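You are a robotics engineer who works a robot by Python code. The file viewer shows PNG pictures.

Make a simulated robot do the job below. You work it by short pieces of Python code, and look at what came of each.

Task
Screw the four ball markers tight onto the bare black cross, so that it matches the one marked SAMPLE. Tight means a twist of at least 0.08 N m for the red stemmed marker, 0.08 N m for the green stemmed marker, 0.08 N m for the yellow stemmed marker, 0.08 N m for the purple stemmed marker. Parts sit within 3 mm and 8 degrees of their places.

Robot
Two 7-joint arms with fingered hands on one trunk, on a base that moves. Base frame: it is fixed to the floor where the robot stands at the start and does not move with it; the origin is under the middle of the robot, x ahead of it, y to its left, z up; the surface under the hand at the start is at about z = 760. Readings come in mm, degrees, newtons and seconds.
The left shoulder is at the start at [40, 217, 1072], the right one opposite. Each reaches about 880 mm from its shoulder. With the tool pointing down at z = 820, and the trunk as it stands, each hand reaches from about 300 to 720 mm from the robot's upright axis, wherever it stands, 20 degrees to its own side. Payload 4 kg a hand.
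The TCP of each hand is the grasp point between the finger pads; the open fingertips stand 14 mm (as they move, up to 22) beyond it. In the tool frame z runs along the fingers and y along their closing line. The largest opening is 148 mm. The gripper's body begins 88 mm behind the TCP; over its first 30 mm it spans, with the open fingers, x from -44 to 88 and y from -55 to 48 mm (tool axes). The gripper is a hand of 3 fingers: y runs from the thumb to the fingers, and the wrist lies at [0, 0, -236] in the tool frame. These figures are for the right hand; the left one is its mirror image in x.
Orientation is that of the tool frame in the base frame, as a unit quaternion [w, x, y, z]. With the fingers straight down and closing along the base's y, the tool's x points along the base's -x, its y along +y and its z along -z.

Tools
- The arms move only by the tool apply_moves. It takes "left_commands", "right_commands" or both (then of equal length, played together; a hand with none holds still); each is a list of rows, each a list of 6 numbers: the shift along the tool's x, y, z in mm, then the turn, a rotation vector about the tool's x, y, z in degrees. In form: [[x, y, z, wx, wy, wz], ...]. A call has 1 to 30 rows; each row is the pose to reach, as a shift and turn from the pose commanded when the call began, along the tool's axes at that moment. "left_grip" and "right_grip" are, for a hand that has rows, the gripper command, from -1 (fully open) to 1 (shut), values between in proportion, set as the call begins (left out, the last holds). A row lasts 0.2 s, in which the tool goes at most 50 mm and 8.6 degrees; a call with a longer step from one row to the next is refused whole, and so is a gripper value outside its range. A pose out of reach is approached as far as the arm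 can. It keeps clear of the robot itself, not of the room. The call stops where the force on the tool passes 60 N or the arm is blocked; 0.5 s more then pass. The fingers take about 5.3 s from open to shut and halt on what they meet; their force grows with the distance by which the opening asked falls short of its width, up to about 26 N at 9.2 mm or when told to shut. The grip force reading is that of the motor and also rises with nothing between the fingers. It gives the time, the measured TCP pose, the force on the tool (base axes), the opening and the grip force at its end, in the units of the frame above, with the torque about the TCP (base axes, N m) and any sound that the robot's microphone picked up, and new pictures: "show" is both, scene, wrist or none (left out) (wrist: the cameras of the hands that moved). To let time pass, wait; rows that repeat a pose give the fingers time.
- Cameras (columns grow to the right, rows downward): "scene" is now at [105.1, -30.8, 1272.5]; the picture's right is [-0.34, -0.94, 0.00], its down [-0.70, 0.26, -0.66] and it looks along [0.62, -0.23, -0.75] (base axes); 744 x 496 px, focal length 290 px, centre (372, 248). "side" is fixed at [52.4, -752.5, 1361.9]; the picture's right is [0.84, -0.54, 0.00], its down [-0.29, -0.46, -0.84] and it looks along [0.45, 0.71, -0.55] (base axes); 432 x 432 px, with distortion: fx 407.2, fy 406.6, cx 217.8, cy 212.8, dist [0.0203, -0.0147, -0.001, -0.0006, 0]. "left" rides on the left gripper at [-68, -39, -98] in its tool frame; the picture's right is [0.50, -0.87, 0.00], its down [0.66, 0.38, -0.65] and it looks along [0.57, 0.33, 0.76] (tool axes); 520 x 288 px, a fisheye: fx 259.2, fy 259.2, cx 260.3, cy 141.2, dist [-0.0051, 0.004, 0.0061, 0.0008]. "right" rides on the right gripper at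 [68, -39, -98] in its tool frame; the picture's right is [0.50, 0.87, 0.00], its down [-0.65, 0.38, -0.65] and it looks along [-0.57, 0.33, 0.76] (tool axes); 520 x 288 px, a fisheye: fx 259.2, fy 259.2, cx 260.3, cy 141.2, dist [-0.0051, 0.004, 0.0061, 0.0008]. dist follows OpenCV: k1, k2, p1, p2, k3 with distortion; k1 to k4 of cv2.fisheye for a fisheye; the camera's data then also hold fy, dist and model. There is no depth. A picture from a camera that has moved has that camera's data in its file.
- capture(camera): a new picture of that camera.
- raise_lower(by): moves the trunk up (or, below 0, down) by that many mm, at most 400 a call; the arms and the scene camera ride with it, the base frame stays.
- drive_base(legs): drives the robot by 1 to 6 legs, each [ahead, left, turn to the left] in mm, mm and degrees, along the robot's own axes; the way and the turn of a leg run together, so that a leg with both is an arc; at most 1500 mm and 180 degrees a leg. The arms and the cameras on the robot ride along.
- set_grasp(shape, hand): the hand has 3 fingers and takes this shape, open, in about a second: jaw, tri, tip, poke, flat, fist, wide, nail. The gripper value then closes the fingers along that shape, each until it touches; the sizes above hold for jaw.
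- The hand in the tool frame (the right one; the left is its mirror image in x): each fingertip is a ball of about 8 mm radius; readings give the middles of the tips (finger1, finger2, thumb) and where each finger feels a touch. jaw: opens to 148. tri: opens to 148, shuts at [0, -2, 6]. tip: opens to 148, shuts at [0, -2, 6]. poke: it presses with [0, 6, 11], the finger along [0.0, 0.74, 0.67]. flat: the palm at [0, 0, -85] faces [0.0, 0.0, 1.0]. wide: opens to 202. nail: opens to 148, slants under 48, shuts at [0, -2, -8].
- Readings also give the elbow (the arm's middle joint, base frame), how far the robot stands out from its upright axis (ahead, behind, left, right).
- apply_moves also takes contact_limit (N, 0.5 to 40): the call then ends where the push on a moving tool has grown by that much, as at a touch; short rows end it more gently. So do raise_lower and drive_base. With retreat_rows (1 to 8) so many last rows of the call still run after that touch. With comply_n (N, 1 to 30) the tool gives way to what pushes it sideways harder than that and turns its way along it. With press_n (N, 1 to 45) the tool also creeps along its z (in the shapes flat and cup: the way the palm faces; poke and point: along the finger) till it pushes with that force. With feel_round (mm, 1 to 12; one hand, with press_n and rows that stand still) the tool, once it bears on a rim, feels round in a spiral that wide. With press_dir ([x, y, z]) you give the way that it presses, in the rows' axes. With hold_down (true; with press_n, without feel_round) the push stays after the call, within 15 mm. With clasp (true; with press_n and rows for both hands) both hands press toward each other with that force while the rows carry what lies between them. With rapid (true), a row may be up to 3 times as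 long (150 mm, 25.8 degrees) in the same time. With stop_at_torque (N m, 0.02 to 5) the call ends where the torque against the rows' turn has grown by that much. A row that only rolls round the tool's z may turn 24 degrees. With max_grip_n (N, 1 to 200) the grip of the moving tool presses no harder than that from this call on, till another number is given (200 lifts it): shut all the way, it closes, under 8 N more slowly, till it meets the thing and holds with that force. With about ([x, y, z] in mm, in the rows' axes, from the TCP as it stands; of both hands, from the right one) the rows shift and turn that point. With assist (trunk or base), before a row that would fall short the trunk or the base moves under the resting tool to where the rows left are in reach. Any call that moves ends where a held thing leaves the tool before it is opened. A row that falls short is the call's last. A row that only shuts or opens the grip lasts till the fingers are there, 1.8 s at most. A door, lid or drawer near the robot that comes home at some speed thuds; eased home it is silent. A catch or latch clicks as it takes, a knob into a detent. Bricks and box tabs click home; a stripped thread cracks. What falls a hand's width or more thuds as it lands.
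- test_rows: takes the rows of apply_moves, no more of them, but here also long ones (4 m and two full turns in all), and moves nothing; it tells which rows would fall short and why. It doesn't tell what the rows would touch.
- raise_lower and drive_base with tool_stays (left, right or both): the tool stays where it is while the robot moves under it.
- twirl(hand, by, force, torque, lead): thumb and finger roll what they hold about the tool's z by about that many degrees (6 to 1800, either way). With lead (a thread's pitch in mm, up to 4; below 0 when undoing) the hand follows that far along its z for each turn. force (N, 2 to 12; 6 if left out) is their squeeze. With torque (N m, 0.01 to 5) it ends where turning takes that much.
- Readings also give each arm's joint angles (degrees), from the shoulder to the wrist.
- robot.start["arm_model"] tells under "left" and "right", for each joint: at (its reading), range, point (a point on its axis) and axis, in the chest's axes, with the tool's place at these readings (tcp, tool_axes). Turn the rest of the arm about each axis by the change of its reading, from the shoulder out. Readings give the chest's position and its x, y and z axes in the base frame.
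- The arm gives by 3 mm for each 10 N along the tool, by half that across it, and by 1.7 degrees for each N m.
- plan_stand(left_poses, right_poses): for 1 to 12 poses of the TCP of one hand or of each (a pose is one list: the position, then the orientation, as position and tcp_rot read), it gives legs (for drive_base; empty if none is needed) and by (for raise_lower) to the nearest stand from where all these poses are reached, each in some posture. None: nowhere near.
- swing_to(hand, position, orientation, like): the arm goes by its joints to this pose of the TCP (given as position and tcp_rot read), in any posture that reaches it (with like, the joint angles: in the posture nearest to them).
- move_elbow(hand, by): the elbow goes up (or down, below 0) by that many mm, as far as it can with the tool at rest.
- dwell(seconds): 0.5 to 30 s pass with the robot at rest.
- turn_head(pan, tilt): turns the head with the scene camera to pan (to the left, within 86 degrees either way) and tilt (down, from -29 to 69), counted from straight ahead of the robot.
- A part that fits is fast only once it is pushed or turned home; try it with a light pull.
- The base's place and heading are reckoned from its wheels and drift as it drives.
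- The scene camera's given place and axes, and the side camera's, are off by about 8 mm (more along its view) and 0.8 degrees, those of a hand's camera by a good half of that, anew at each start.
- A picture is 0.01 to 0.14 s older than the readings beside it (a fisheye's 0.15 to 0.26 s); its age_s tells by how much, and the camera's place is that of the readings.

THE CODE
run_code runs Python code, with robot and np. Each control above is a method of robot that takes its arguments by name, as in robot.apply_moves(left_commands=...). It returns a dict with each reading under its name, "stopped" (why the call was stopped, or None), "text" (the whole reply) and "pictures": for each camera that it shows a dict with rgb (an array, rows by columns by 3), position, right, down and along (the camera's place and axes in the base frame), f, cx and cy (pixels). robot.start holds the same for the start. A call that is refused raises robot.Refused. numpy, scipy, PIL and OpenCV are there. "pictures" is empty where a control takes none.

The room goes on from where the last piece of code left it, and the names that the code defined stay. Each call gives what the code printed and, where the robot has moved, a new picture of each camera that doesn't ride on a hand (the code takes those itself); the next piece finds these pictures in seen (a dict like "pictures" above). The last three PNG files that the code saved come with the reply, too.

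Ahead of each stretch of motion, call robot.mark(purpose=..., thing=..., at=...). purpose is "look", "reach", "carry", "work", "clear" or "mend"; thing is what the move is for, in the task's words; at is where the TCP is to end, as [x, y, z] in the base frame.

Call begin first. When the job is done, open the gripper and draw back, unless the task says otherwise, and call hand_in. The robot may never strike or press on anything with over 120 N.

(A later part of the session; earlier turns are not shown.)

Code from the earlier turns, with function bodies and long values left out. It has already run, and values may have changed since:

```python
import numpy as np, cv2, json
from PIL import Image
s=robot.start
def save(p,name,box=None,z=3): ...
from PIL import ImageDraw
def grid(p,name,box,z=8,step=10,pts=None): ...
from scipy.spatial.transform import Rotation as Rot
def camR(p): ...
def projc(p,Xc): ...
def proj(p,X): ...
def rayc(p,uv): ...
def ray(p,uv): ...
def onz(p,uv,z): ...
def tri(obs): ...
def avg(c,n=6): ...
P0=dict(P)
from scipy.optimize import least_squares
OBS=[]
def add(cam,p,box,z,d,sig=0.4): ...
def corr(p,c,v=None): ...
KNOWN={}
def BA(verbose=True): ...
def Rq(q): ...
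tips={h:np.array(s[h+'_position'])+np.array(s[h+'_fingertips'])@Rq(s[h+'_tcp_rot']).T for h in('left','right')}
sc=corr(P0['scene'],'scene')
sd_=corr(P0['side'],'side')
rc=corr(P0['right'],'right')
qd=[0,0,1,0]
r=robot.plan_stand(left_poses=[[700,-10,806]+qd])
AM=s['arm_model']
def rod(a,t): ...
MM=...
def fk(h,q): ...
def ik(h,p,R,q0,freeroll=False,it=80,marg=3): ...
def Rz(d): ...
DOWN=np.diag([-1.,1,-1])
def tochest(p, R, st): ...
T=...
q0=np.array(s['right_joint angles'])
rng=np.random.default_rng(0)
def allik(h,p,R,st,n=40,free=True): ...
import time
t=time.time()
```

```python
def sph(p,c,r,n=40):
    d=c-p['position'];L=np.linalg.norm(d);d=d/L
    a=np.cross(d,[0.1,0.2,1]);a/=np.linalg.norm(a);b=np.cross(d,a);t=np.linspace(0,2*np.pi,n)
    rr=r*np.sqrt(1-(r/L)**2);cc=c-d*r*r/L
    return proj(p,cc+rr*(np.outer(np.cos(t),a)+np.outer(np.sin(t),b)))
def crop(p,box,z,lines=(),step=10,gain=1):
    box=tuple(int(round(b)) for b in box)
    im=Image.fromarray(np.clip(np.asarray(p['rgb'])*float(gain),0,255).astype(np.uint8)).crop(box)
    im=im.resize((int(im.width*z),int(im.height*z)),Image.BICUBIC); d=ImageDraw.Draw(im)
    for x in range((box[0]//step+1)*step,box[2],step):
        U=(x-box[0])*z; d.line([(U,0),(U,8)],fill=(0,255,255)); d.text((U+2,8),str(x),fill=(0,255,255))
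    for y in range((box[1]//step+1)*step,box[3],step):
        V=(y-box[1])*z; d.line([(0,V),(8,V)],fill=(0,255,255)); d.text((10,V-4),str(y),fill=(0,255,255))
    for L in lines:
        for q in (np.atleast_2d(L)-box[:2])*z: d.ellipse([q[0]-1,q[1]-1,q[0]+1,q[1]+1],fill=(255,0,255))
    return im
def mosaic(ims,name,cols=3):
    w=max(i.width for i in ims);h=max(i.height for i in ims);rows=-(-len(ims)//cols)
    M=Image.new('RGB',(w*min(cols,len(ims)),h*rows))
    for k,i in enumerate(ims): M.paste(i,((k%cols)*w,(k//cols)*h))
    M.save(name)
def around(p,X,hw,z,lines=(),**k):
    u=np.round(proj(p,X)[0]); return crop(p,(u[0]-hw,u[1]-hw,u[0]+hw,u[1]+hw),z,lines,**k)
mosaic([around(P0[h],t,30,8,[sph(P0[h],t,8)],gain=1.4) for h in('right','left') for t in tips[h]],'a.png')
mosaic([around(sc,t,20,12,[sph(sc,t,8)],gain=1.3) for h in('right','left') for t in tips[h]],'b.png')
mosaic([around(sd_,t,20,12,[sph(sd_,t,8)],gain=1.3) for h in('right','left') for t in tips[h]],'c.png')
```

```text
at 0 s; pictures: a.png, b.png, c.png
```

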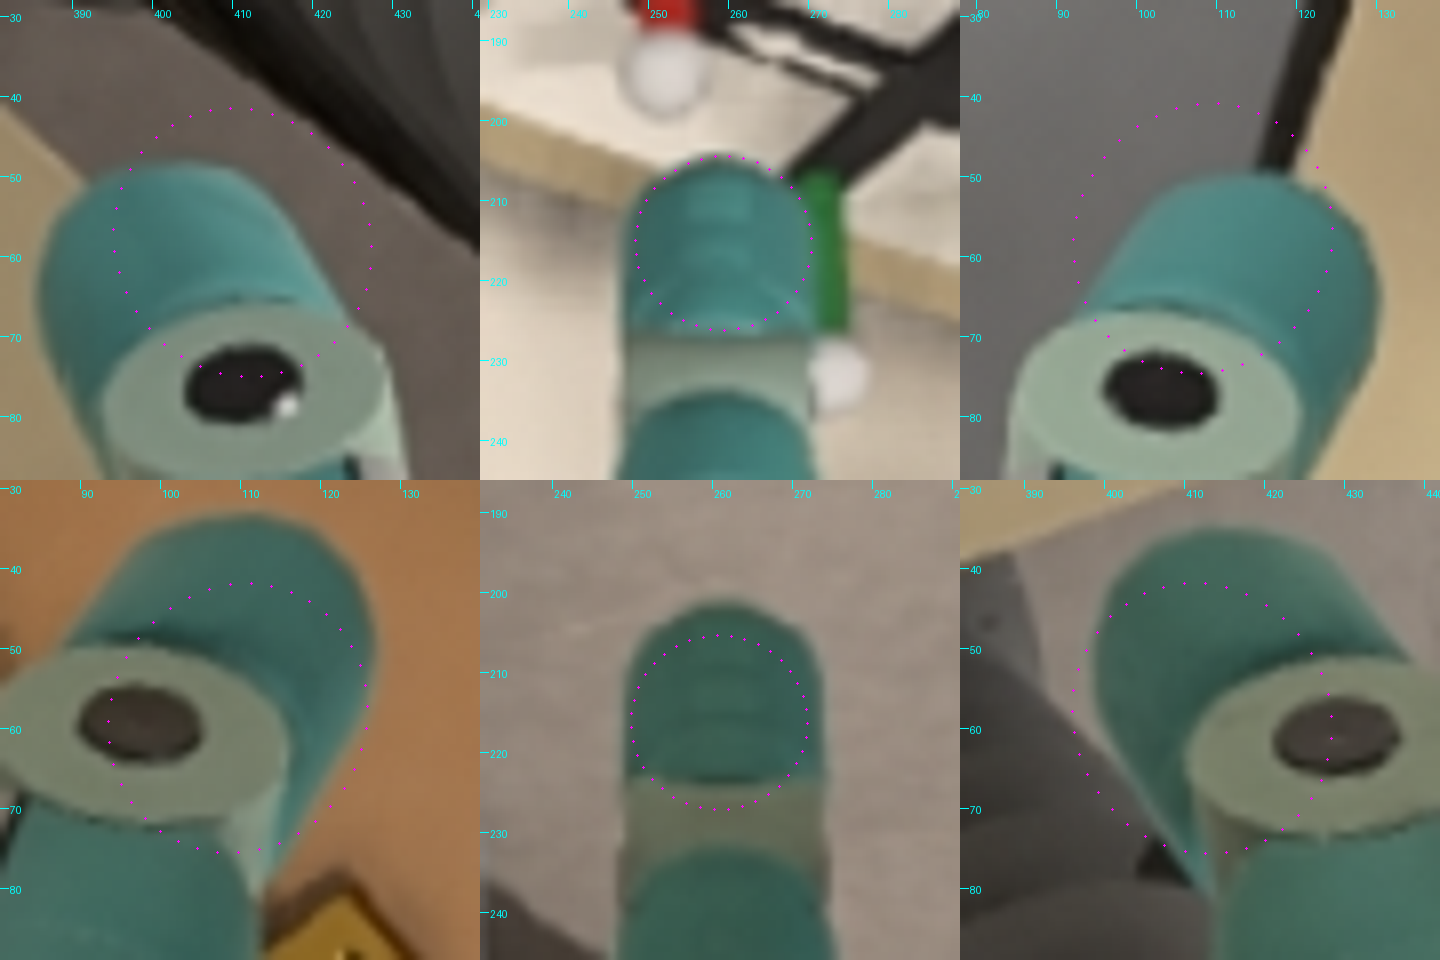

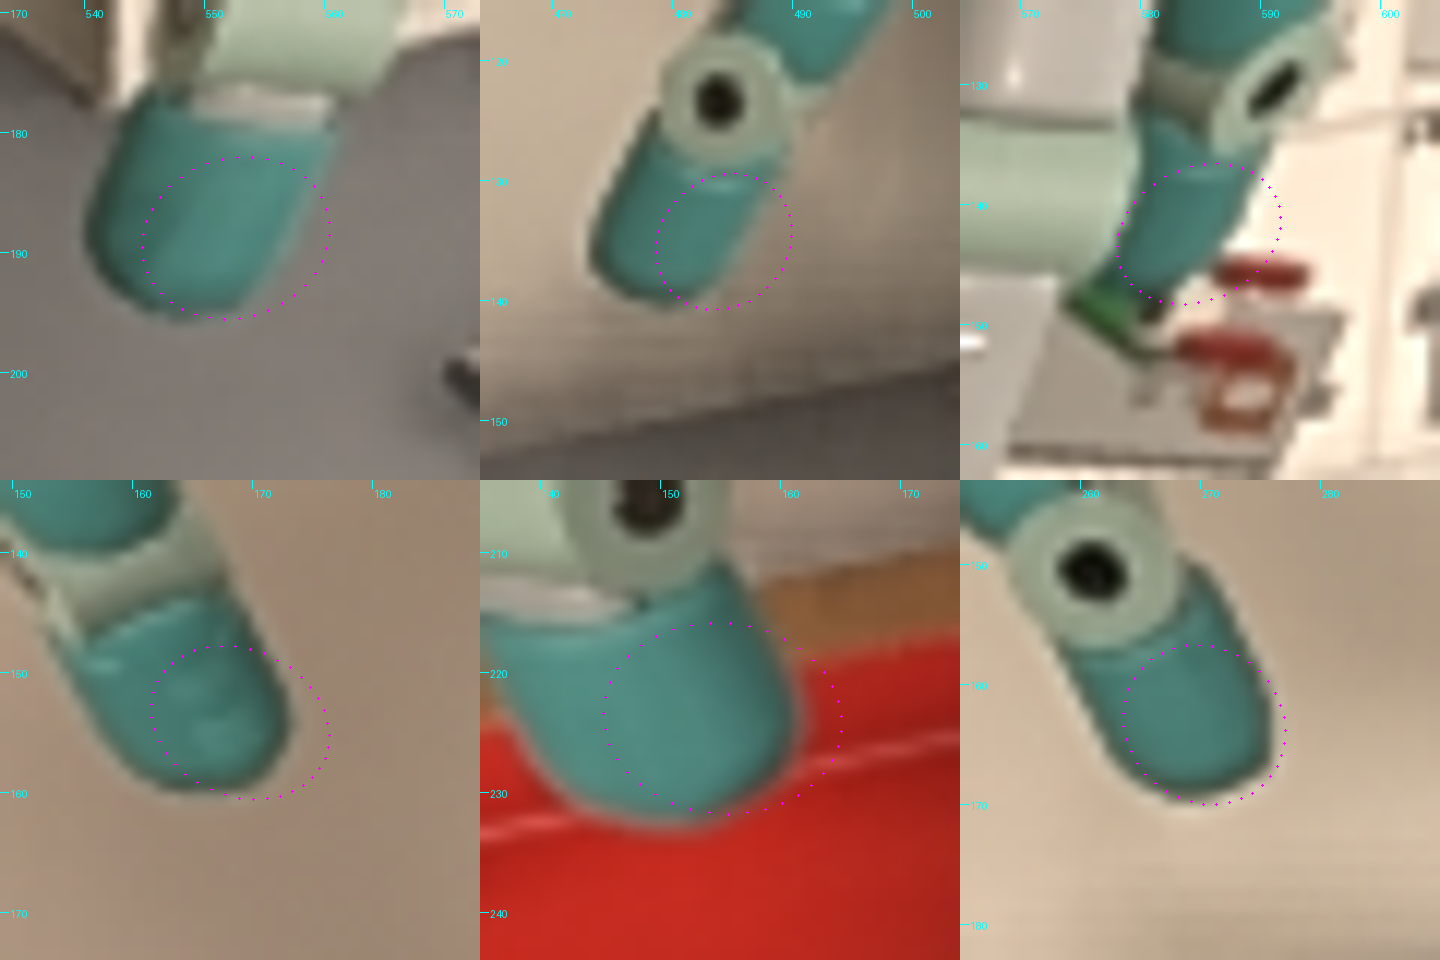

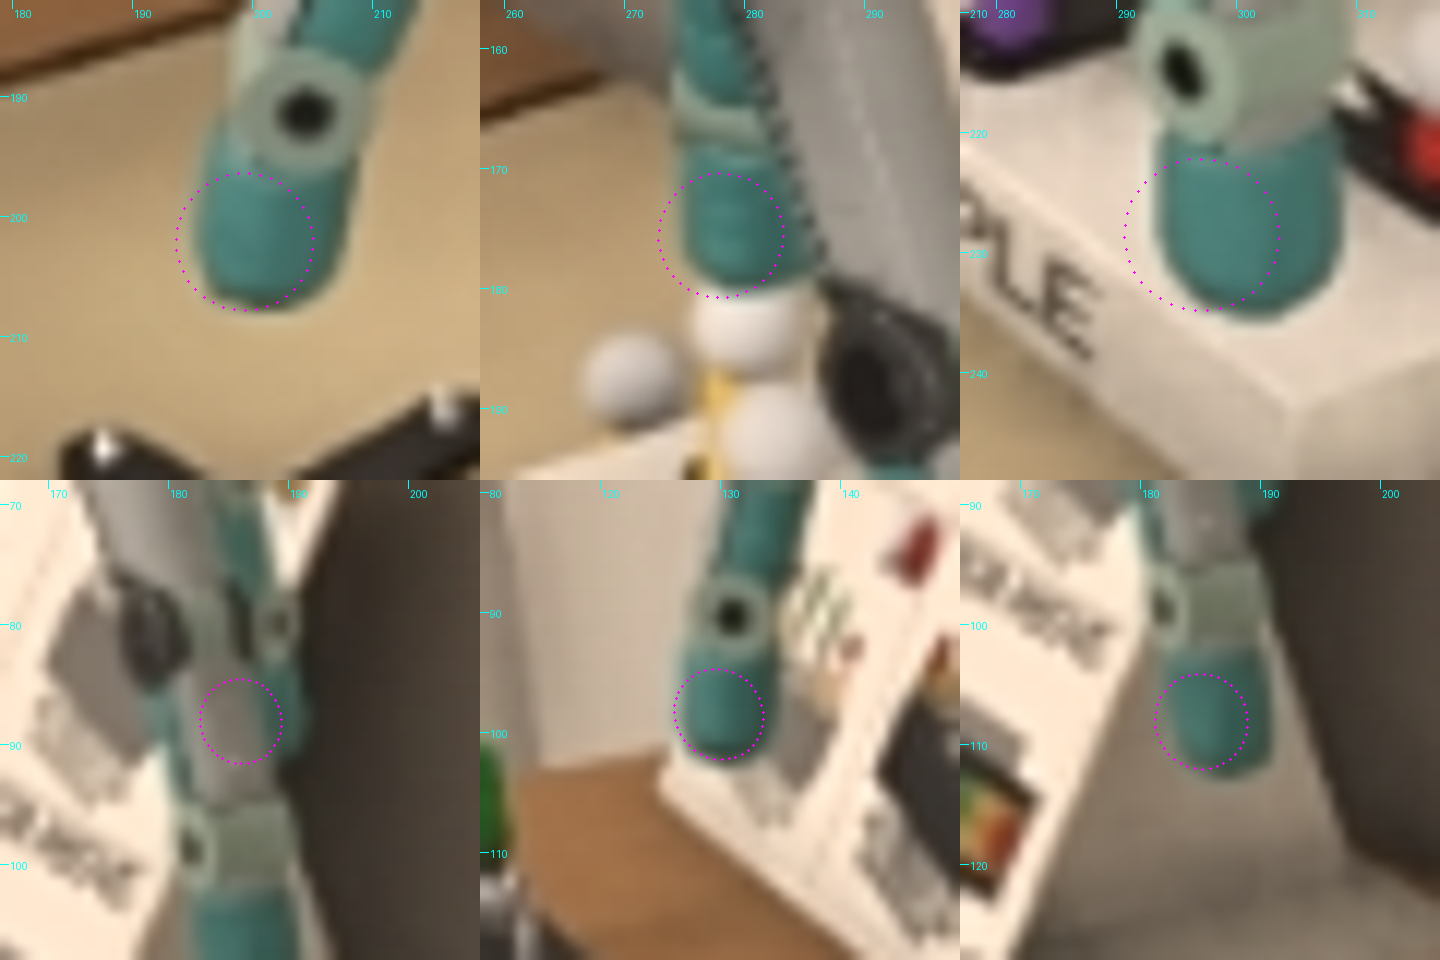

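```python
nomt={'right':np.array([[71,41,5],[-71,41,5],[0,-82,5.]]),'left':np.array([[-71,41,5],[71,41,5],[0,-82,5.]])}
for h in nomt:
    for i in range(3): KNOWN[f'{h}{i}']=np.array(s[h+'_position'])+Rq(s[h+'_tcp_rot'])@nomt[h][i]
def addtip(cam,pc,h,i,hw,z,v,sig):
    u=np.round(proj(pc,tips[h][i])[0]); add(cam,P0[cam],u-hw,z,{f'{h}{i}':v},sig)
for i,v in enumerate([(183,310),(230,249),(277,321)]): addtip('right',P0['right'],'right',i,30,8,v,1.5)
for i,v in enumerate([(230,183),(242,220),(281,197)]): addtip('left',P0['left'],'left',i,30,8,v,1.5)
for h,i,v in [('right',0,(186,230)),('right',1,(181,233)),('left',0,(195,230)),('left',1,(187,240)),('left',2,(227,230))]: addtip('scene',sc,h,i,20,12,v,.8)
for h,i,v in [('right',0,(267,238)),('right',1,(270,226)),('right',2,(291,232)),('left',1,(248,240)),('left',2,(260,248))]: addtip('side',sd_,h,i,20,12,v,.8)
add('left',P0['left'],(0,0),3,dict(sr=(1025,33)),.7)
X=BA()
```

```text
scene [ 1.45  3.58 -1.59  0.01 -0.21  0.41] [2.01 1.38 0.77 0.19 0.21 0.11]
side [ 1.91  2.23  9.53 -0.28 -0.02  0.67] [1.84 1.86 2.27 0.15 0.15 0.16]
left [-0.62  3.06  2.01 -0.15  0.06 -0.05] [0.83 0.69 0.83 0.21 0.22 0.21]
right [ 1.7  -1.8  -7.8   0.02 -0.03  0.03] [0.77 0.66 0.81 0.16 0.16 0.13]
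Sg [ 736.27 -123.92  868.32] [2.42 1.32 2.17]
Sp [ 643.43 -120.24  853.06] [1.97 1.13 1.97]
Sr [ 680.93 -207.85  826.65] [2.07 1.17 2.09]
Sy [685.49 -61.98 841.29] [2.31 1.34 2.22]
ab [448.42 -26.84 766.97] [1.36 1.06 1.95]
at [400.78 -37.54 767.83] [1.25 0.98 1.82]
bBL [764.58 -27.92 793.66] [3.11 1.74 2.88]
bBR [ 759.36 -246.44  792.03] [2.7  1.35 2.57]
bFL [616.82 -24.1  793.83] [1.93 1.36 2.21]
bFLb [617.83 -22.75 758.8 ] [2.04 1.45 2.43]
bFR [ 610.15 -241.5   793.77] [1.77 1.07 2.05]
bFRb [ 611.59 -241.7   758.9 ] [1.92 1.14 2.29]
g [ 733.82 -356.96  826.08] [2.54 1.24 2.34]
k1 [ 492.64 -288.32  773.8 ] [1.32 0.92 1.82]
k2 [ 490.9  -348.42  773.87] [1.35 0.93 1.87]
k3 [ 488.8  -408.16  774.07] [1.39 0.99 1.94]
k4 [ 486.74 -468.1   773.8 ] [1.44 1.1  2.01]
p [ 371.51 -375.59  812.94] [0.96 0.78 1.43]
r [ 347.9  -250.88  784.32] [0.99 0.8  1.4 ]
sg [474.4  -74.66 770.12] [1.37 1.03 1.89]
sp [453.78  17.54 769.52] [1.43 1.15 2.04]
sr [380.54 -42.08 769.64] [1.09 0.85 1.64]
sy [521.98 -10.21 769.3 ] [1.6  1.23 2.12]
y [698.81 -11.44 797.89] [2.39 1.59 2.46]
rms 0.4182613561254865
at 0 s; pictures: none, as the robot has not moved
```

```python
sc=corr(P0['scene'],'scene'); sd_=corr(P0['side'],'side'); rc=corr(P0['right'],'right'); lc=corr(P0['left'],'left')
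print(tri([(sc,(230,398)),(sd_,(232/3,500/3))]),tri([(sc,(376,345)),(sd_,(106,625/3))]))
zt=tri([(sc,(376,345)),(sd_,(106,625/3))])[2]
pl=np.array([onz(sc,np.array(u)/2,zt) for u in [(295,970),(375,850),(460,796),(752,690),(825,685),(905,725),(968,807),(1000,862)]])
print(np.c_[pl,np.hypot(pl[:,0]-5,pl[:,1]-2)])
crop(sd_,(0,100,200,300),5,[proj(sd_,pl)],gain=1.6).save('a.png')
T={k:X[k]+[0,0,6] for k in 'rpgy'}
H=dict(r=25,y=39,p=53,g=67)
for k in 'rpgy': T['s'+k]=np.r_[X['s'+k][:2],767+H[k]+6]
qn=np.array([105,25,-105,100,-110,85,0.])
def marg(h,q): 
    rg=MM[h]['rg']; return np.minimum(q-rg[:,0],rg[:,1]-q)[:6].min()
res=[]
for x in (5,35):
  for y in (40,0,-40,-80):
    for hd in (15,20,25,30):
      for z in (1072,1130,1190):
        st=(x,y,hd,z); ok=True; q4=[]
        for n,p in T.items():
            if n=='r': continue
            q,e=ik('right',*tochest(p,DOWN,st),qn,True,marg=0)
            q4.append(q[3] if e<1 else -1)
        if min(q4)>0: res.append((st,np.round(q4)))
print([n for n in T if n!='r'])
for r in res: print(r)
```

```text
[226.26  75.79 958.43] [231.51 -82.26 937.32]
[[ 184.57  155.33  937.32  236.13]
 [ 222.7   124.    937.32  249.56]
 [ 233.94   82.92  937.32  242.82]
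 [ 234.16  -82.41  937.32  244.21]
 [ 221.86 -124.3   937.32  250.95]
 [ 184.62 -156.69  937.32  239.68]
 [ 136.29 -165.46  937.32  212.79]
 [ 110.01 -165.83  937.32  197.97]]
['p', 'g', 'y', 'sr', 'sp', 'sg', 'sy']
((5, 40, 25, 1072), array([129.,  23.,  61., 143., 124., 127., 112.]))
((5, 40, 25, 1130), array([128.,  14.,  59., 140., 123., 126., 110.]))
((5, 40, 30, 1130), array([128.,  32.,  66., 144., 127., 129., 115.]))
((5, 40, 30, 1190), array([124.,  19.,  61., 138., 123., 126., 111.]))
((5, 0, 20, 1072), array([134.,  22.,  48., 136., 116., 120., 104.]))
((5, 0, 20, 1130), array([132.,  11.,  44., 133., 114., 119., 102.]))
((5, 0, 25, 1072), array([135.,  36.,  57., 140., 120., 124., 109.]))
((5, 0, 25, 1130), array([133.,  34.,  54., 137., 119., 124., 107.]))
((5, 0, 25, 1190), array([129.,  23.,  48., 132., 115., 120., 103.]))
((5, 0, 30, 1072), array([136.,  44.,  65., 144., 124., 128., 113.]))
((5, 0, 30, 1130), array([134.,  42.,  62., 141., 123., 127., 111.]))
((5, 0, 30, 1190), array([130.,  35.,  57., 135., 119., 124., 108.]))
((5, -40, 20, 1072), array([138.,  33.,  39., 131., 111., 117., 100.]))
((5, -40, 20, 1130), array([136.,  30.,  35., 129., 109., 116.,  98.]))
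((5, -40, 20, 1190), array([132.,  14.,  21., 124., 106., 113.,  94.]))
((5, -40, 25, 1072), array([140.,  44.,  51., 135., 115., 121., 105.]))
((5, -40, 25, 1130), array([138.,  41.,  48., 133., 114., 121., 103.]))
((5, -40, 25, 1190), array([134.,  35.,  40., 128., 110., 117.,  99.]))
((5, -40, 30, 1072), array([141.,  51.,  60., 139., 119., 126., 109.]))
((5, -40, 30, 1130), array([139.,  49.,  57., 136., 118., 125., 107.]))
((5, -40, 30, 1190), array([135.,  43.,  51., 131., 115., 121., 104.]))
((5, -80, 20, 1072), array([142.,  39.,  25., 126., 105., 113.,  94.]))
((5, -80, 25, 1072), array([144.,  48.,  42., 130., 109., 118.,  99.]))
((5, -80, 25, 1130), array([142.,  46.,  38., 128., 108., 117.,  98.]))
((5, -80, 25, 1190), array([137.,  40.,  27., 123., 105., 114.,  94.]))
((5, -80, 30, 1130), array([144.,  53.,  50., 132., 112., 121., 103.]))
((5, -80, 30, 1190), array([139.,  48.,  42., 127., 109., 118.,  99.]))
((35, 40, 15, 1072), array([132.,  27.,  58., 141., 122., 125., 110.]))
((35, 40, 15, 1130), array([130.,  23.,  55., 138., 121., 124., 108.]))
((35, 40, 20, 1130), array([131.,  37.,  63., 142., 125., 128., 113.]))
((35, 40, 20, 1190), array([127.,  29.,  58., 137., 121., 125., 109.]))
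((35, 40, 25, 1190), array([128.,  39.,  65., 140., 125., 129., 113.]))
((35, 40, 30, 1190), array([128.,  46.,  72., 143., 129., 132., 117.]))
((35, 0, 15, 1072), array([137.,  38.,  53., 137., 117., 122., 106.]))
((35, 0, 15, 1130), array([135.,  35.,  50., 135., 116., 122., 104.]))
((35, 0, 15, 1190), array([131.,  26.,  43., 130., 112., 119., 101.]))
((35, 0, 20, 1072), array([139.,  47.,  62., 141., 122., 127., 111.]))
((35, 0, 20, 1130), array([137.,  45.,  59., 138., 120., 126., 109.]))
((35, 0, 20, 1190), array([132.,  39.,  53., 133., 117., 123., 105.]))
((35, 0, 25, 1130), array([138.,  52.,  66., 142., 124., 130., 113.]))
((35, 0, 25, 1190), array([133.,  47.,  61., 137., 121., 126., 110.]))
((35, 0, 30, 1190), array([134.,  53.,  68., 140., 125., 130., 114.]))
((35, -40, 15, 1072), array([141.,  44.,  45., 132., 112., 119., 102.]))
((35, -40, 15, 1130), array([139.,  42.,  42., 130., 111., 118., 100.]))
((35, -40, 15, 1190), array([135.,  35.,  33., 125., 107., 115.,  96.]))
((35, -40, 20, 1072), array([143.,  53.,  55., 136., 116., 123., 106.]))
((35, -40, 20, 1130), array([141.,  51.,  53., 134., 115., 122., 105.]))
((35, -40, 20, 1190), array([137.,  46.,  46., 129., 111., 119., 101.]))
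((35, -40, 25, 1130), array([143.,  57.,  61., 137., 119., 127., 109.]))
((35, -40, 25, 1190), array([138.,  53.,  56., 132., 116., 123., 105.]))
((35, -40, 30, 1130), array([144.,  63.,  68., 141., 123., 130., 114.]))
((35, -40, 30, 1190), array([139.,  58.,  63., 136., 120., 127., 110.]))
((35, -80, 15, 1130), array([143.,  46.,  28., 124., 104., 114.,  94.]))
((35, -80, 20, 1190), array([140.,  50.,  35., 124., 105., 115.,  95.]))
((35, -80, 25, 1190), array([142.,  57.,  48., 127., 110., 119., 100.]))
((35, -80, 30, 1190), array([143.,  62.,  57., 131., 114., 123., 105.]))
at 0 s; pictures: a.png
```

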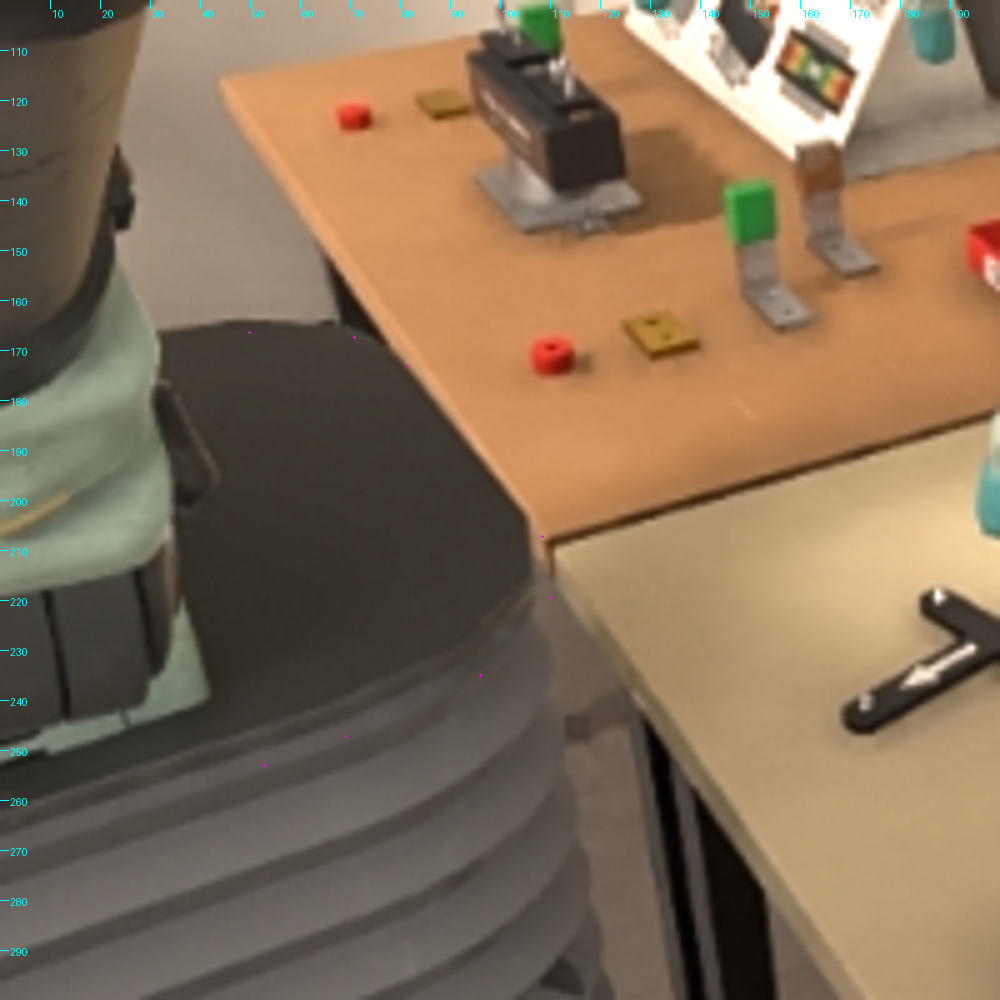

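```python
def quat(R):
    q=Rot.from_matrix(R).as_quat(); return [float(q[3]),float(q[0]),float(q[1]),float(q[2])]
def RY(psi): return Rz(psi)@DOWN
def RL(az,th):
    d=np.array([np.cos(np.radians(az)),np.sin(np.radians(az)),0]); s_,c_=np.sin(np.radians(th)),np.cos(np.radians(th)); up=np.array([0,0,1.])
    z=-d*s_-up*c_; y=d*c_-up*s_; return np.c_[np.cross(y,z),y,z]
st0=(5,0,0,1072); st1=(12,-15,23,1072)
qq=np.array([100,55,-112,130,-120,88,0.])
for psi in (-60,0,30,60):
    print('psi',psi)
    q,e=ik('right',*tochest(T['r']+[0,0,170],RY(psi),st0),qq,it=200); print(' r+170',q.round(0),round(e,1),fk('right',q)[2][3].round(0))
    qa=q.copy()
    print('   path',[ (fk('right',q0+(qa-q0)*t)[0]+[5,0,1072]).round(0) for t in (.25,.5,.75)], fk('right',(q0+qa)/2)[1][:,2])
    q,e=ik('right',*tochest(T['r'],RY(psi),st0),q,it=200); print(' r',q.round(0),round(e,1))
    for n in ['sr','g','sg','y','sy','p','sp']:
        q,e=ik('right',*tochest(T[n],RY(psi),st1),q,it=200); print(' ',n,q.round(0),round(e,1),fk('right',q)[2][3].round(0))
ql=np.array(s['left_joint angles'])
for az,th,p in [(108,55,[460,-5,785]),(120,50,[380,-40,815])]:
    q,e=ik('left',*tochest(p,RL(az,th),st1),ql,it=200); print(q.round(0),e,(fk('left',q)[2]@Rz(23).T+[12,-15,1072]).round(0))
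```

```text
psi -60
 r+170 [ 142.   51. -130.  132.  -90.   88. -169.] 5.8 [ 204. -483.  188.]
   path [array([ 299., -438., 1005.]), array([ 322., -344.,  934.]), array([ 341., -234.,  931.])] [ 0.1   0.6  -0.79]
 r [ 118.   49. -139.  135. -114.   68. -149.] 0.1
  sr [ 111.   37. -126.  138. -116.   73. -110.] 0.0 [ 329. -415.   95.]
  g [ 119.   62. -144.   89. -111.   67. -169.] 127.2 [ 211. -530.   71.]
  sg [ 119.   46. -130.  123. -103.   76. -140.] 0.0 [ 282. -460.  118.]
  y [ 112.   30. -141.   65.  -80.   68. -169.] 131.7 [ 348. -379.  104.]
  sy [ 119.   29. -141.  107.  -87.   60. -143.] 0.1 [ 335. -373.  143.]
  p [  -2.  132.  -50.  138.  -95.   31. -169.] 0.2 [  62. -501.  229.]
  sp [ -63.  144.   53.  122. -100.   69. -129.] 30.9 [ 320. -411.  127.]
psi 0
 r+170 [ 110.   58.  -88.  131. -110.  120.  124.] 0.1 [ 242. -508.   80.]
   path [array([ 292., -438., 1020.]), array([ 291., -391.,  949.]), array([ 323., -302.,  931.])] [ 0.02  0.43 -0.9 ]
 r [  87.   59.  -98.  135. -129.  101.  136.] 0.0
  sr [  79.   44.  -87.  138. -135.  113.  169.] 0.0 [ 315. -448.  -48.]
  g [  91.   55.  -95.   41. -120.  107.   65.] 0.0 [ 270. -498.    4.]
  sg [  88.   53.  -87.  123. -127.  112.  147.] 0.0 [ 282. -487.   -6.]
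  y [  87.   28.  -92.   55. -122.  104.  107.] 0.0 [ 372. -361.  -14.]
  sy [  86.   42.  -89.  107. -128.  108.  144.] 0.0 [ 329. -435.  -19.]
  p [  83.  112.  -90.  138. -124.  101.  108.] 0.0 [ -72. -565.   14.]
  sp [  87.   37.  -88.  118. -128.  111.  158.] 0.0 [ 345. -412.  -13.]
psi 30
 r+170 [ 113.   58.  -92.  131. -108.  117.   95.] 0.0 [ 239. -508.   89.]
   path [array([ 292., -438., 1019.]), array([ 293., -388.,  947.]), array([ 325., -297.,  931.])] [ 0.03  0.44 -0.9 ]
 r [  91.   59. -102.  135. -128.   98.  107.] 0.0
  sr [  86.   44.  -95.  138. -130.  105.  144.] 0.0 [ 319. -448.  -19.]
  g [  95.   55. -105.   41. -112.  103.   36.] 0.0 [ 270. -497.   14.]
  sg [  96.   52.  -97.  123. -121.  104.  121.] 0.0 [ 281. -487.   23.]
  y [  91.   28. -101.   55. -113.   98.   79.] 0.0 [ 373. -360.    3.]
  sy [  93.   41.  -99.  107. -121.   99.  118.] 0.0 [ 330. -434.   11.]
  p [  98.  112. -100.  138. -129.  111.   73.] 0.0 [ -74. -564.  -19.]
  sp [  97.   36. -102.  118. -118.   97.  134.] 0.0 [ 346. -409.   34.]
psi 60
 r+170 [ 116.   58.  -96.  131. -106.  114.   65.] 0.2 [ 236. -508.   97.]
   path [array([ 292., -439., 1018.]), array([ 295., -386.,  946.]), array([ 326., -293.,  931.])] [ 0.04  0.46 -0.89]
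 r [  93.   58. -106.  135. -126.   95.   78.] 0.0
  sr [  89.   44.  -98.  138. -129.  102.  116.] 0.0 [ 320. -447.   -8.]
  g [  96.   54. -109.   41. -108.  101.    7.] 0.1 [ 271. -496.   18.]
  sg [  99.   52. -101.  123. -119.  101.   92.] 0.0 [ 281. -486.   33.]
  y [  92.   28. -104.   55. -110.   96.   50.] 0.0 [ 373. -358.    9.]
  sy [  95.   41. -103.  107. -118.   96.   90.] 0.0 [ 331. -432.   23.]
  p [ 103.  113. -103.  138. -132.  114.   41.] 0.1 [ -74. -563.  -31.]
  sp [ 101.   36. -107.  118. -114.   91.  107.] 0.0 [ 346. -405.   53.]
[  59.   16.  -77.   99. -113.   53.  -38.] 0.2673368634009265 [[ -12.  135. 1073.]
 [ -40.  199. 1073.]
 [  32.  263. 1020.]
 [ 219.  390.  897.]
 [ 293.  332.  895.]
 [ 400.  179.  920.]
 [ 414.  136.  889.]]
[  65.   15.  -86.  126. -152.   66.   12.] 0.022663354533450714 [[ -12.  135. 1073.]
 [ -40.  199. 1073.]
 [  38.  263. 1028.]
 [ 237.  387.  923.]
 [ 273.  301.  930.]
 [ 290.  116.  966.]
 [ 311.   80.  931.]]
at 0 s; pictures: none, as the robot has not moved
```

```python
def brief(r,h='right'):
    print('t',r['time_s'],'stopped',r['stopped'])
    for k in ('position','tcp_rot','wrist_force','ft_torque','finger_gap','grip_force','fingertips','joint angles'): print(' ',h,k,r.get(h+'_'+k))
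    std={'stopped','text','time_s','pictures','trunk travel left (down, up)','stands out','chest axes','head pan, tilt'}
    print('  ',{k:v for k,v in r.items() if k not in std and not any(k.endswith(e) for e in ('t_position','tcp_rot','wrist_force','ft_torque','finger_gap','grip_force','fingertips','joint angles','elbow','shape'))})
tgt=[348,-251,950]
q,e=ik('right',*tochest(tgt,RY(45),st0),[125,55,-110,131,-100,103,80],it=200); print(q,e)
robot.mark(purpose='reach',thing='red stemmed marker',at=[348,-251,791])
r=robot.set_grasp(shape='tip',hand='right'); brief(r)
r=robot.swing_to(hand='right',position=tgt,orientation=quat(RY(45)),like=[float(v) for v in q]); print(r['text'])
LAST=r
P1={c:avg(c,3) for c in ('scene','side','right')}
crop(P1['right'],(0,0,520,288),3,[sph(corr(P1['right'],'right'),X[k],12) for k in 'rp'],step=20).save('a.png')
```

```text
[ 125.53   56.5  -109.94  131.5  -100.92  103.14   83.5 ] 0.22261492991984386
t 0.9 stopped None
  right position [368.6, -370.8, 1060.3]
  right tcp_rot [-0.001, 0.0, 1.0, 0.002]
  right wrist_force [0.3, 0.4, 0.0]
  right ft_torque [-0.01, 0.0, 0.02]
  right finger_gap 147.6
  right grip_force 0.0
  right fingertips [[71.0, 40.8, 6.3], [-70.8, 40.2, 6.0], [0.3, -82.3, 5.7]]
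  right joint angles [-6.2, 140.6, 8.9, 110.1, -67.4, 88.1, 84.2]
   {'robot x, y, heading': [5.4, 2.1, 0.1], 'chest position': [5.4, -0.6, 1071.6]}
time_s: 6.6
left_position: [448.1, 64.2, 1076.0]
left_tcp_rot: [-0.001, 0.0, 1.0, 0.001]
left_wrist_force: [-0.4, 0.0, -0.4]
left_ft_torque: [0.02, 0.02, -0.02]
left_finger_gap: 147.7
left_grip_force: 0.0
left_shape: jaw
left_fingertips: [[-71.4, 40.9, 6.1], [70.4, 41.0, 5.9], [-0.9, -81.6, 6.0]]
left_joint angles: [122.9, 20.6, -92.9, 91.8, -100.3, 120.7, -58.7]
left_elbow: [334.6, 315.9, 1260.0]
right_position: [347.2, -250.7, 949.4]
right_tcp_rot: [0.0, -0.381, 0.924, 0.001]
right_wrist_force: [-0.4, 0.3, 0.4]
right_ft_torque: [-0.04, 0.01, -0.02]
right_finger_gap: 147.6
right_grip_force: 0.0
right_shape: tip
right_fingertips: [[71.0, 40.8, 6.3], [-70.8, 40.2, 6.0], [0.3, -82.3, 5.7]]
right_joint angles: [124.2, 56.6, -106.9, 131.8, -101.7, 105.3, 83.8]
right_elbow: [231.3, -505.3, 1193.2]
trunk travel left (down, up): [-242.0, 264.0]
robot x, y, heading: [5.4, 2.1, 0.1]
stands out: [543.0, 276.0, 379.0, 577.0]
chest position: [5.7, -0.5, 1071.6]
chest axes: [[1.0, 0.0, -0.004], [0.0, 1.0, 0.001], [0.004, -0.001, 1.0]]
head pan, tilt: [-20.1, 48.2]
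at 7 s; pictures: scene, side, a.png
```

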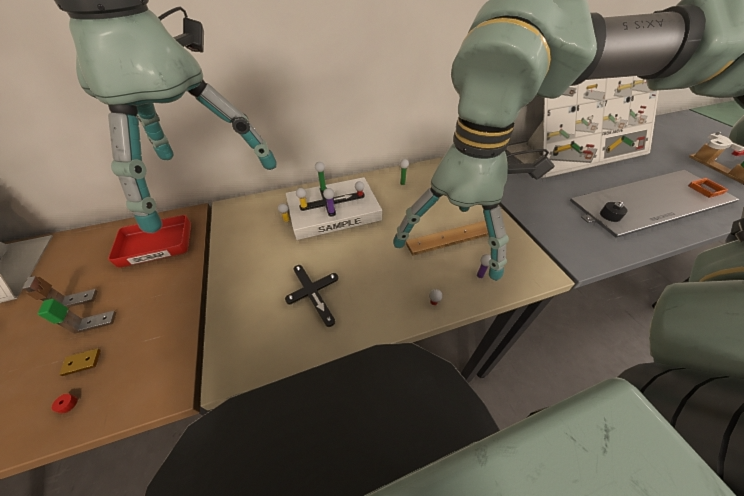

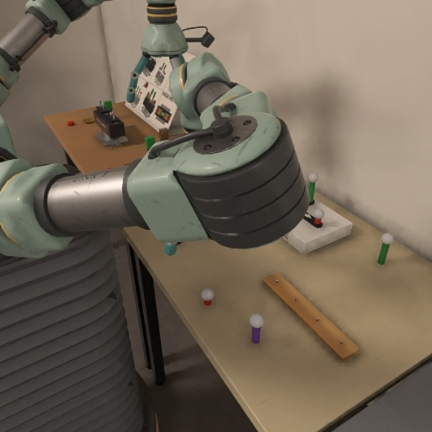

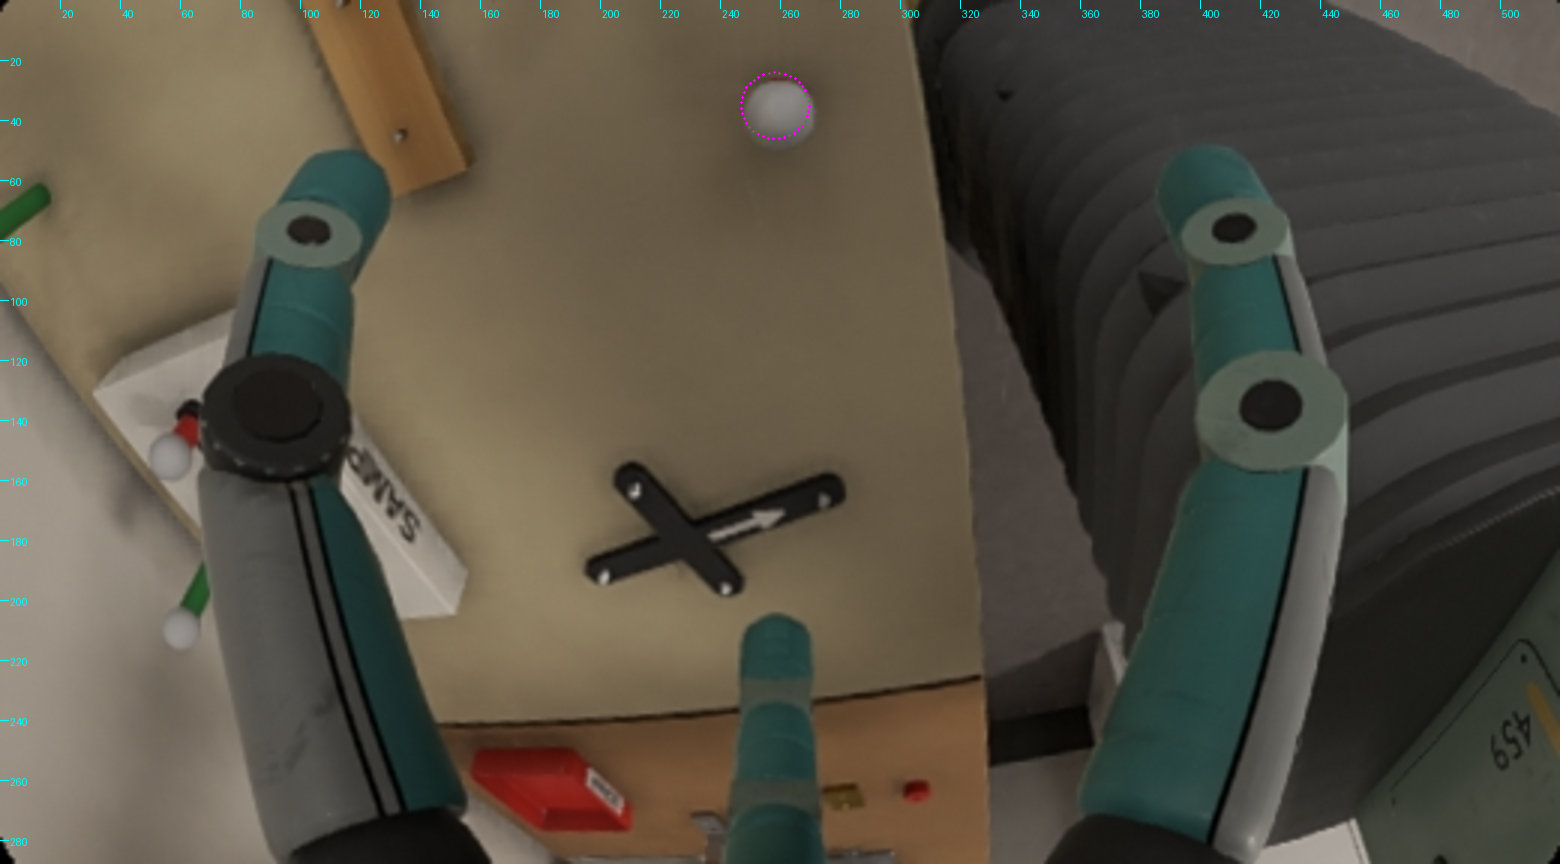

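```python
from scipy.ndimage import map_coordinates, gaussian_filter
def fitball(p,uv,dist,r=12.,span=0.3,angs=None,fixr=False):
    # fit the cone of a sphere's outline; returns centre pixel, range (for radius r), edge points
    im=np.log(np.asarray(p['rgb'],float)+8); d=rayc(p,uv); al=np.arcsin(r/dist)
    for it in range(3):
        a=np.cross([0,1,0],d);a/=np.linalg.norm(a);b=np.cross(d,a)
        E=[];W=[]
        for t in np.radians(np.arange(0,360,5) if angs is None else angs):
            k=al*np.linspace(1-span,1+span,61); D=np.outer(np.cos(k),d)+np.outer(np.sin(k),a*np.cos(t)+b*np.sin(t))
            u=projc(p,D)-.5
            v=np.array([map_coordinates(im[:,:,c],[u[:,1],u[:,0]],order=1,mode='nearest') for c in range(3)]).T
            st=np.linalg.norm(u[1]-u[0]); g=gaussian_filter(v,(0.6/st,0),order=(1,0))/st
            m=g.mean(1,keepdims=True); sco=np.sqrt(m[:,0]**2+6*((g-m)**2).sum(1))
            i=np.argmax(sco[3:-3])+3;E.append(D[i]);W.append(sco[i])
        E=np.array(E)
        def f(x):
            c=d+a*x[0]+b*x[1];c/=np.linalg.norm(c);return (np.arccos(E@c)-(al if fixr else x[2]))*p['f']
        so=least_squares(f,[0,0,al],loss='cauchy',f_scale=.4,x_scale=.01)
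        d=d+a*so.x[0]+b*so.x[1];d/=np.linalg.norm(d)
        if not fixr: al=so.x[2]
        span=min(span,max(.08,2.5/(al*p['f'])))
    return projc(p,d)[0],r/np.sin(al),projc(p,E)
p=P1['right']; pc=corr(p,'right'); ims=[]
for n,uv in dict(r=(260,38),Sr=(57,152),Sg=(60.5,210)).items():
    L=np.linalg.norm(X[n]-pc['position']); u,D,E=fitball(p,uv,L); print(n,u,D,L)
    ims.append(crop(p,(round(u[0])-20,round(u[1])-20,round(u[0])+20,round(u[1])+20),10,[E,u]))
    OBS.append(('right',p,n,u,.4))
mosaic(ims,'a.png')
crop(p,(190,148,290,205),14,[proj(pc,[X[k] for k in ('sr','sg','sy','sp','at','ab')])],gain=1.5).save('b.png')
```

```text
r [259.84  38.35] 270.37445516976123 282.1363773339638
Sr [ 56.83 152.52] 416.8510153915297 440.38959248272437
Sg [ 60.67 209.29] 495.7359071210619 497.1620777942066
at 7 s; pictures: a.png, b.png
```

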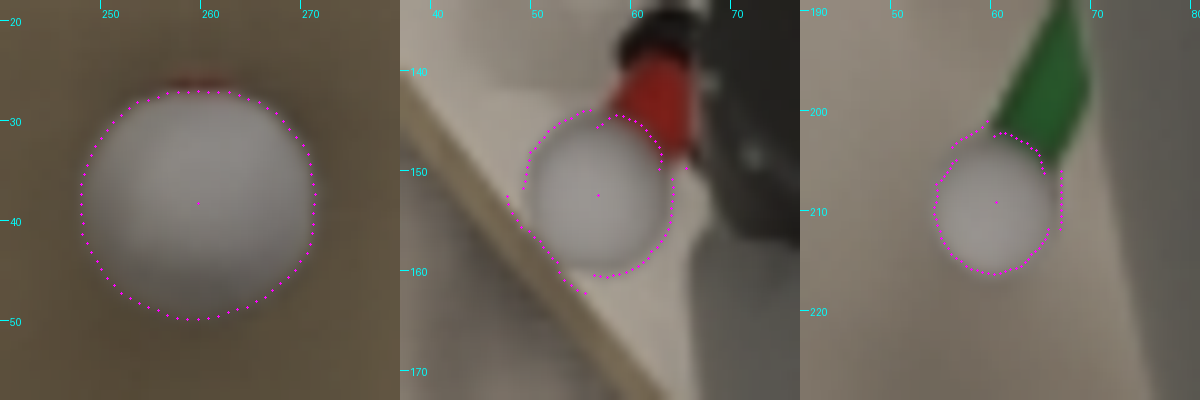

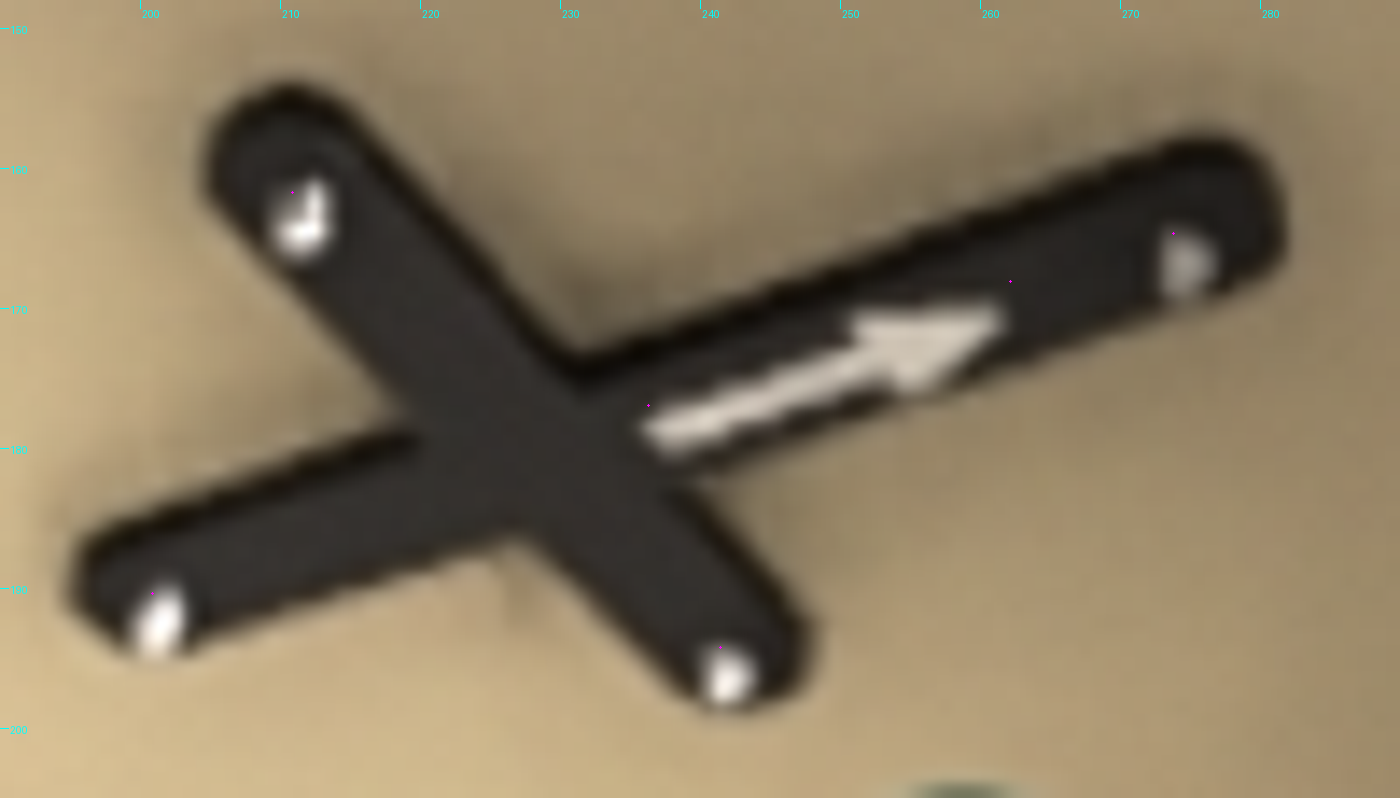

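```python
add('right',p,(190,148),14,dict(sg=(304,218),sr=(1186,264),sy=(160,620),sp=(729,677),at=(1008,314),ab=(652,437)))
add('right',p,(0,0),3,dict(k1=(401,135),bBR=(92,389),bFL=(455,613),bFLb=(467,574)),.6)
X=BA()
```

```text
scene [ 0.02  2.22 -1.97 -0.23 -0.09  0.54] [1.98 1.21 0.71 0.15 0.21 0.1 ]
side [ 4.25  2.88 11.3  -0.18 -0.3   1.08] [1.69 1.56 1.82 0.12 0.13 0.11]
left [-0.74  2.5   2.06 -0.48  0.11  0.07] [0.84 0.76 0.85 0.25 0.23 0.21]
right [ 1.07 -1.86 -8.33  0.17  0.33  0.41] [0.65 0.63 0.73 0.1  0.11 0.1 ]
Sg [ 732.4  -123.51  868.5 ] [2.03 1.29 1.59]
Sp [ 640.71 -119.93  853.56] [1.78 1.13 1.73]
Sr [ 677.33 -206.85  827.1 ] [1.76 1.1  1.67]
Sy [682.37 -61.98 842.07] [2.08 1.33 1.91]
ab [445.95 -26.09 769.69] [0.95 1.04 1.47]
at [398.81 -36.48 770.52] [0.87 1.   1.4 ]
bBL [760.4  -28.25 794.75] [2.74 1.72 2.45]
bBR [ 754.73 -246.08  791.99] [2.27 1.28 2.09]
bFL [613.37 -23.97 795.51] [1.57 1.35 1.75]
bFLb [614.04 -22.63 761.38] [1.64 1.44 1.95]
bFR [ 606.73 -240.59  794.36] [1.47 1.02 1.77]
bFRb [ 607.82 -240.67  759.76] [1.57 1.08 1.98]
g [ 729.42 -356.07  825.66] [2.16 1.16 2.03]
k1 [ 489.78 -286.79  774.72] [0.99 0.74 1.61]
k2 [ 487.74 -346.94  774.63] [1.05 0.76 1.69]
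k3 [ 485.49 -406.51  774.7 ] [1.07 0.74 1.76]
k4 [ 483.27 -466.23  774.32] [1.12 0.78 1.85]
p [ 369.13 -374.08  813.76] [0.68 0.56 1.35]
r [ 345.43 -248.78  786.03] [0.54 0.59 1.27]
sg [471.45 -73.87 772.17] [0.97 1.01 1.49]
sp [450.97  17.93 772.66] [1.01 1.13 1.49]
sr [378.12 -40.98 772.48] [0.75 0.81 1.22]
sy [518.88  -9.85 771.68] [1.18 1.21 1.61]
y [694.91 -11.68 799.41] [2.04 1.57 2.01]
rms 0.5172861473715324
at 7 s; pictures: none, as the robot has not moved
```

```python
def pose(h,r=None):
    r=r or LAST; return np.array(r[h+'_position'],float),Rq(r[h+'_tcp_rot'])
def G(gap): return float(1-2*gap/148)
from scipy.interpolate import BSpline
def rows_to(h,pts,R=None,n=None,v=30,w=6):
    # smooth path (B-spline by the control points) with eased ends; rows in tool axes
    p0,R0=pose(h); C=np.vstack([p0,np.atleast_2d(pts)]); k=min(2,len(C)-1)
    kn=np.r_[[0]*k,np.linspace(0,1,len(C)-k+1),[1]*k]; Q=BSpline(kn,C,k)(np.linspace(0,1,300))
    S=np.r_[0,np.cumsum(np.linalg.norm(np.diff(Q,axis=0),axis=1))]+np.linspace(0,1e-6,300)
    rv=np.zeros(3) if R is None else np.degrees(Rot.from_matrix(R0.T@R).as_rotvec())
    if n is None: n=int(min(30,max(2,np.ceil(max(S[-1]/v,np.linalg.norm(rv)/w)*1.25))))
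    t=np.arange(1,n+1)/n; e=.5*t+.5*(3*t*t-2*t**3)
    W=np.c_[[np.interp(e*S[-1],S,Q[:,i]) for i in range(3)]].T
    return [[float(x) for x in np.r_[R0.T@(a-p0),rv*b]] for a,b in zip(W,e)]
def do(**k):
    global LAST
    LAST=robot.apply_moves(**k); return LAST
def go(h,pts,R=None,n=None,v=30,w=6,grip=None,quiet=False,**k):
    k[h+'_commands']=rows_to(h,pts,R,n,v,w)
    if grip is not None: k[h+'_grip']=grip
    r=do(**k)
    if not quiet or r['stopped']: brief(r,h)
    return r
r=go('right',[345.4,-248.8,826],RY(45),n=17,grip=G(42))
P2={c:avg(c,3) for c in ('scene','side','right')}
p=P2['right'];pc=corr(p,'right')
def tipsW(h,r=None):
    r=r or LAST; a,R=pose(h,r); return a+np.array(r[h+'_fingertips'])@R.T
crop(p,(0,0,520,288),3,[sph(pc,X['r'],12.5)]+[sph(pc,t,8) for t in tipsW('right')],step=20).save('a.png')
mosaic([around(corr(P2[c],c),pose('right')[0]+[0,0,30],70,5,[sph(corr(P2[c],c),t,8) for t in tipsW('right')],gain=1.4) for c in('scene','side')],'b.png')
```

```text
t 10.3 stopped None
  right position [347.6, -249.4, 826.7]
  right tcp_rot [0.0, -0.384, 0.923, 0.001]
  right wrist_force [-0.5, -0.2, 0.5]
  right ft_torque [0.03, 0.0, -0.01]
  right finger_gap 42.6
  right grip_force 0.0
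  right fingertips [[24.9, 12.8, 5.6], [-25.6, 14.5, 6.2], [-0.3, -28.7, 5.6]]
  right joint angles [107.9, 56.6, -113.8, 136.9, -117.2, 91.9, 95.7]
   {"right joints allow a turn about the tool's z of": [80.0, -270.0], 'robot x, y, heading': [5.4, 2.1, 0.1], 'chest position': [4.0, -1.9, 1069.9]}
at 10 s; pictures: scene, side, a.png, b.png
```

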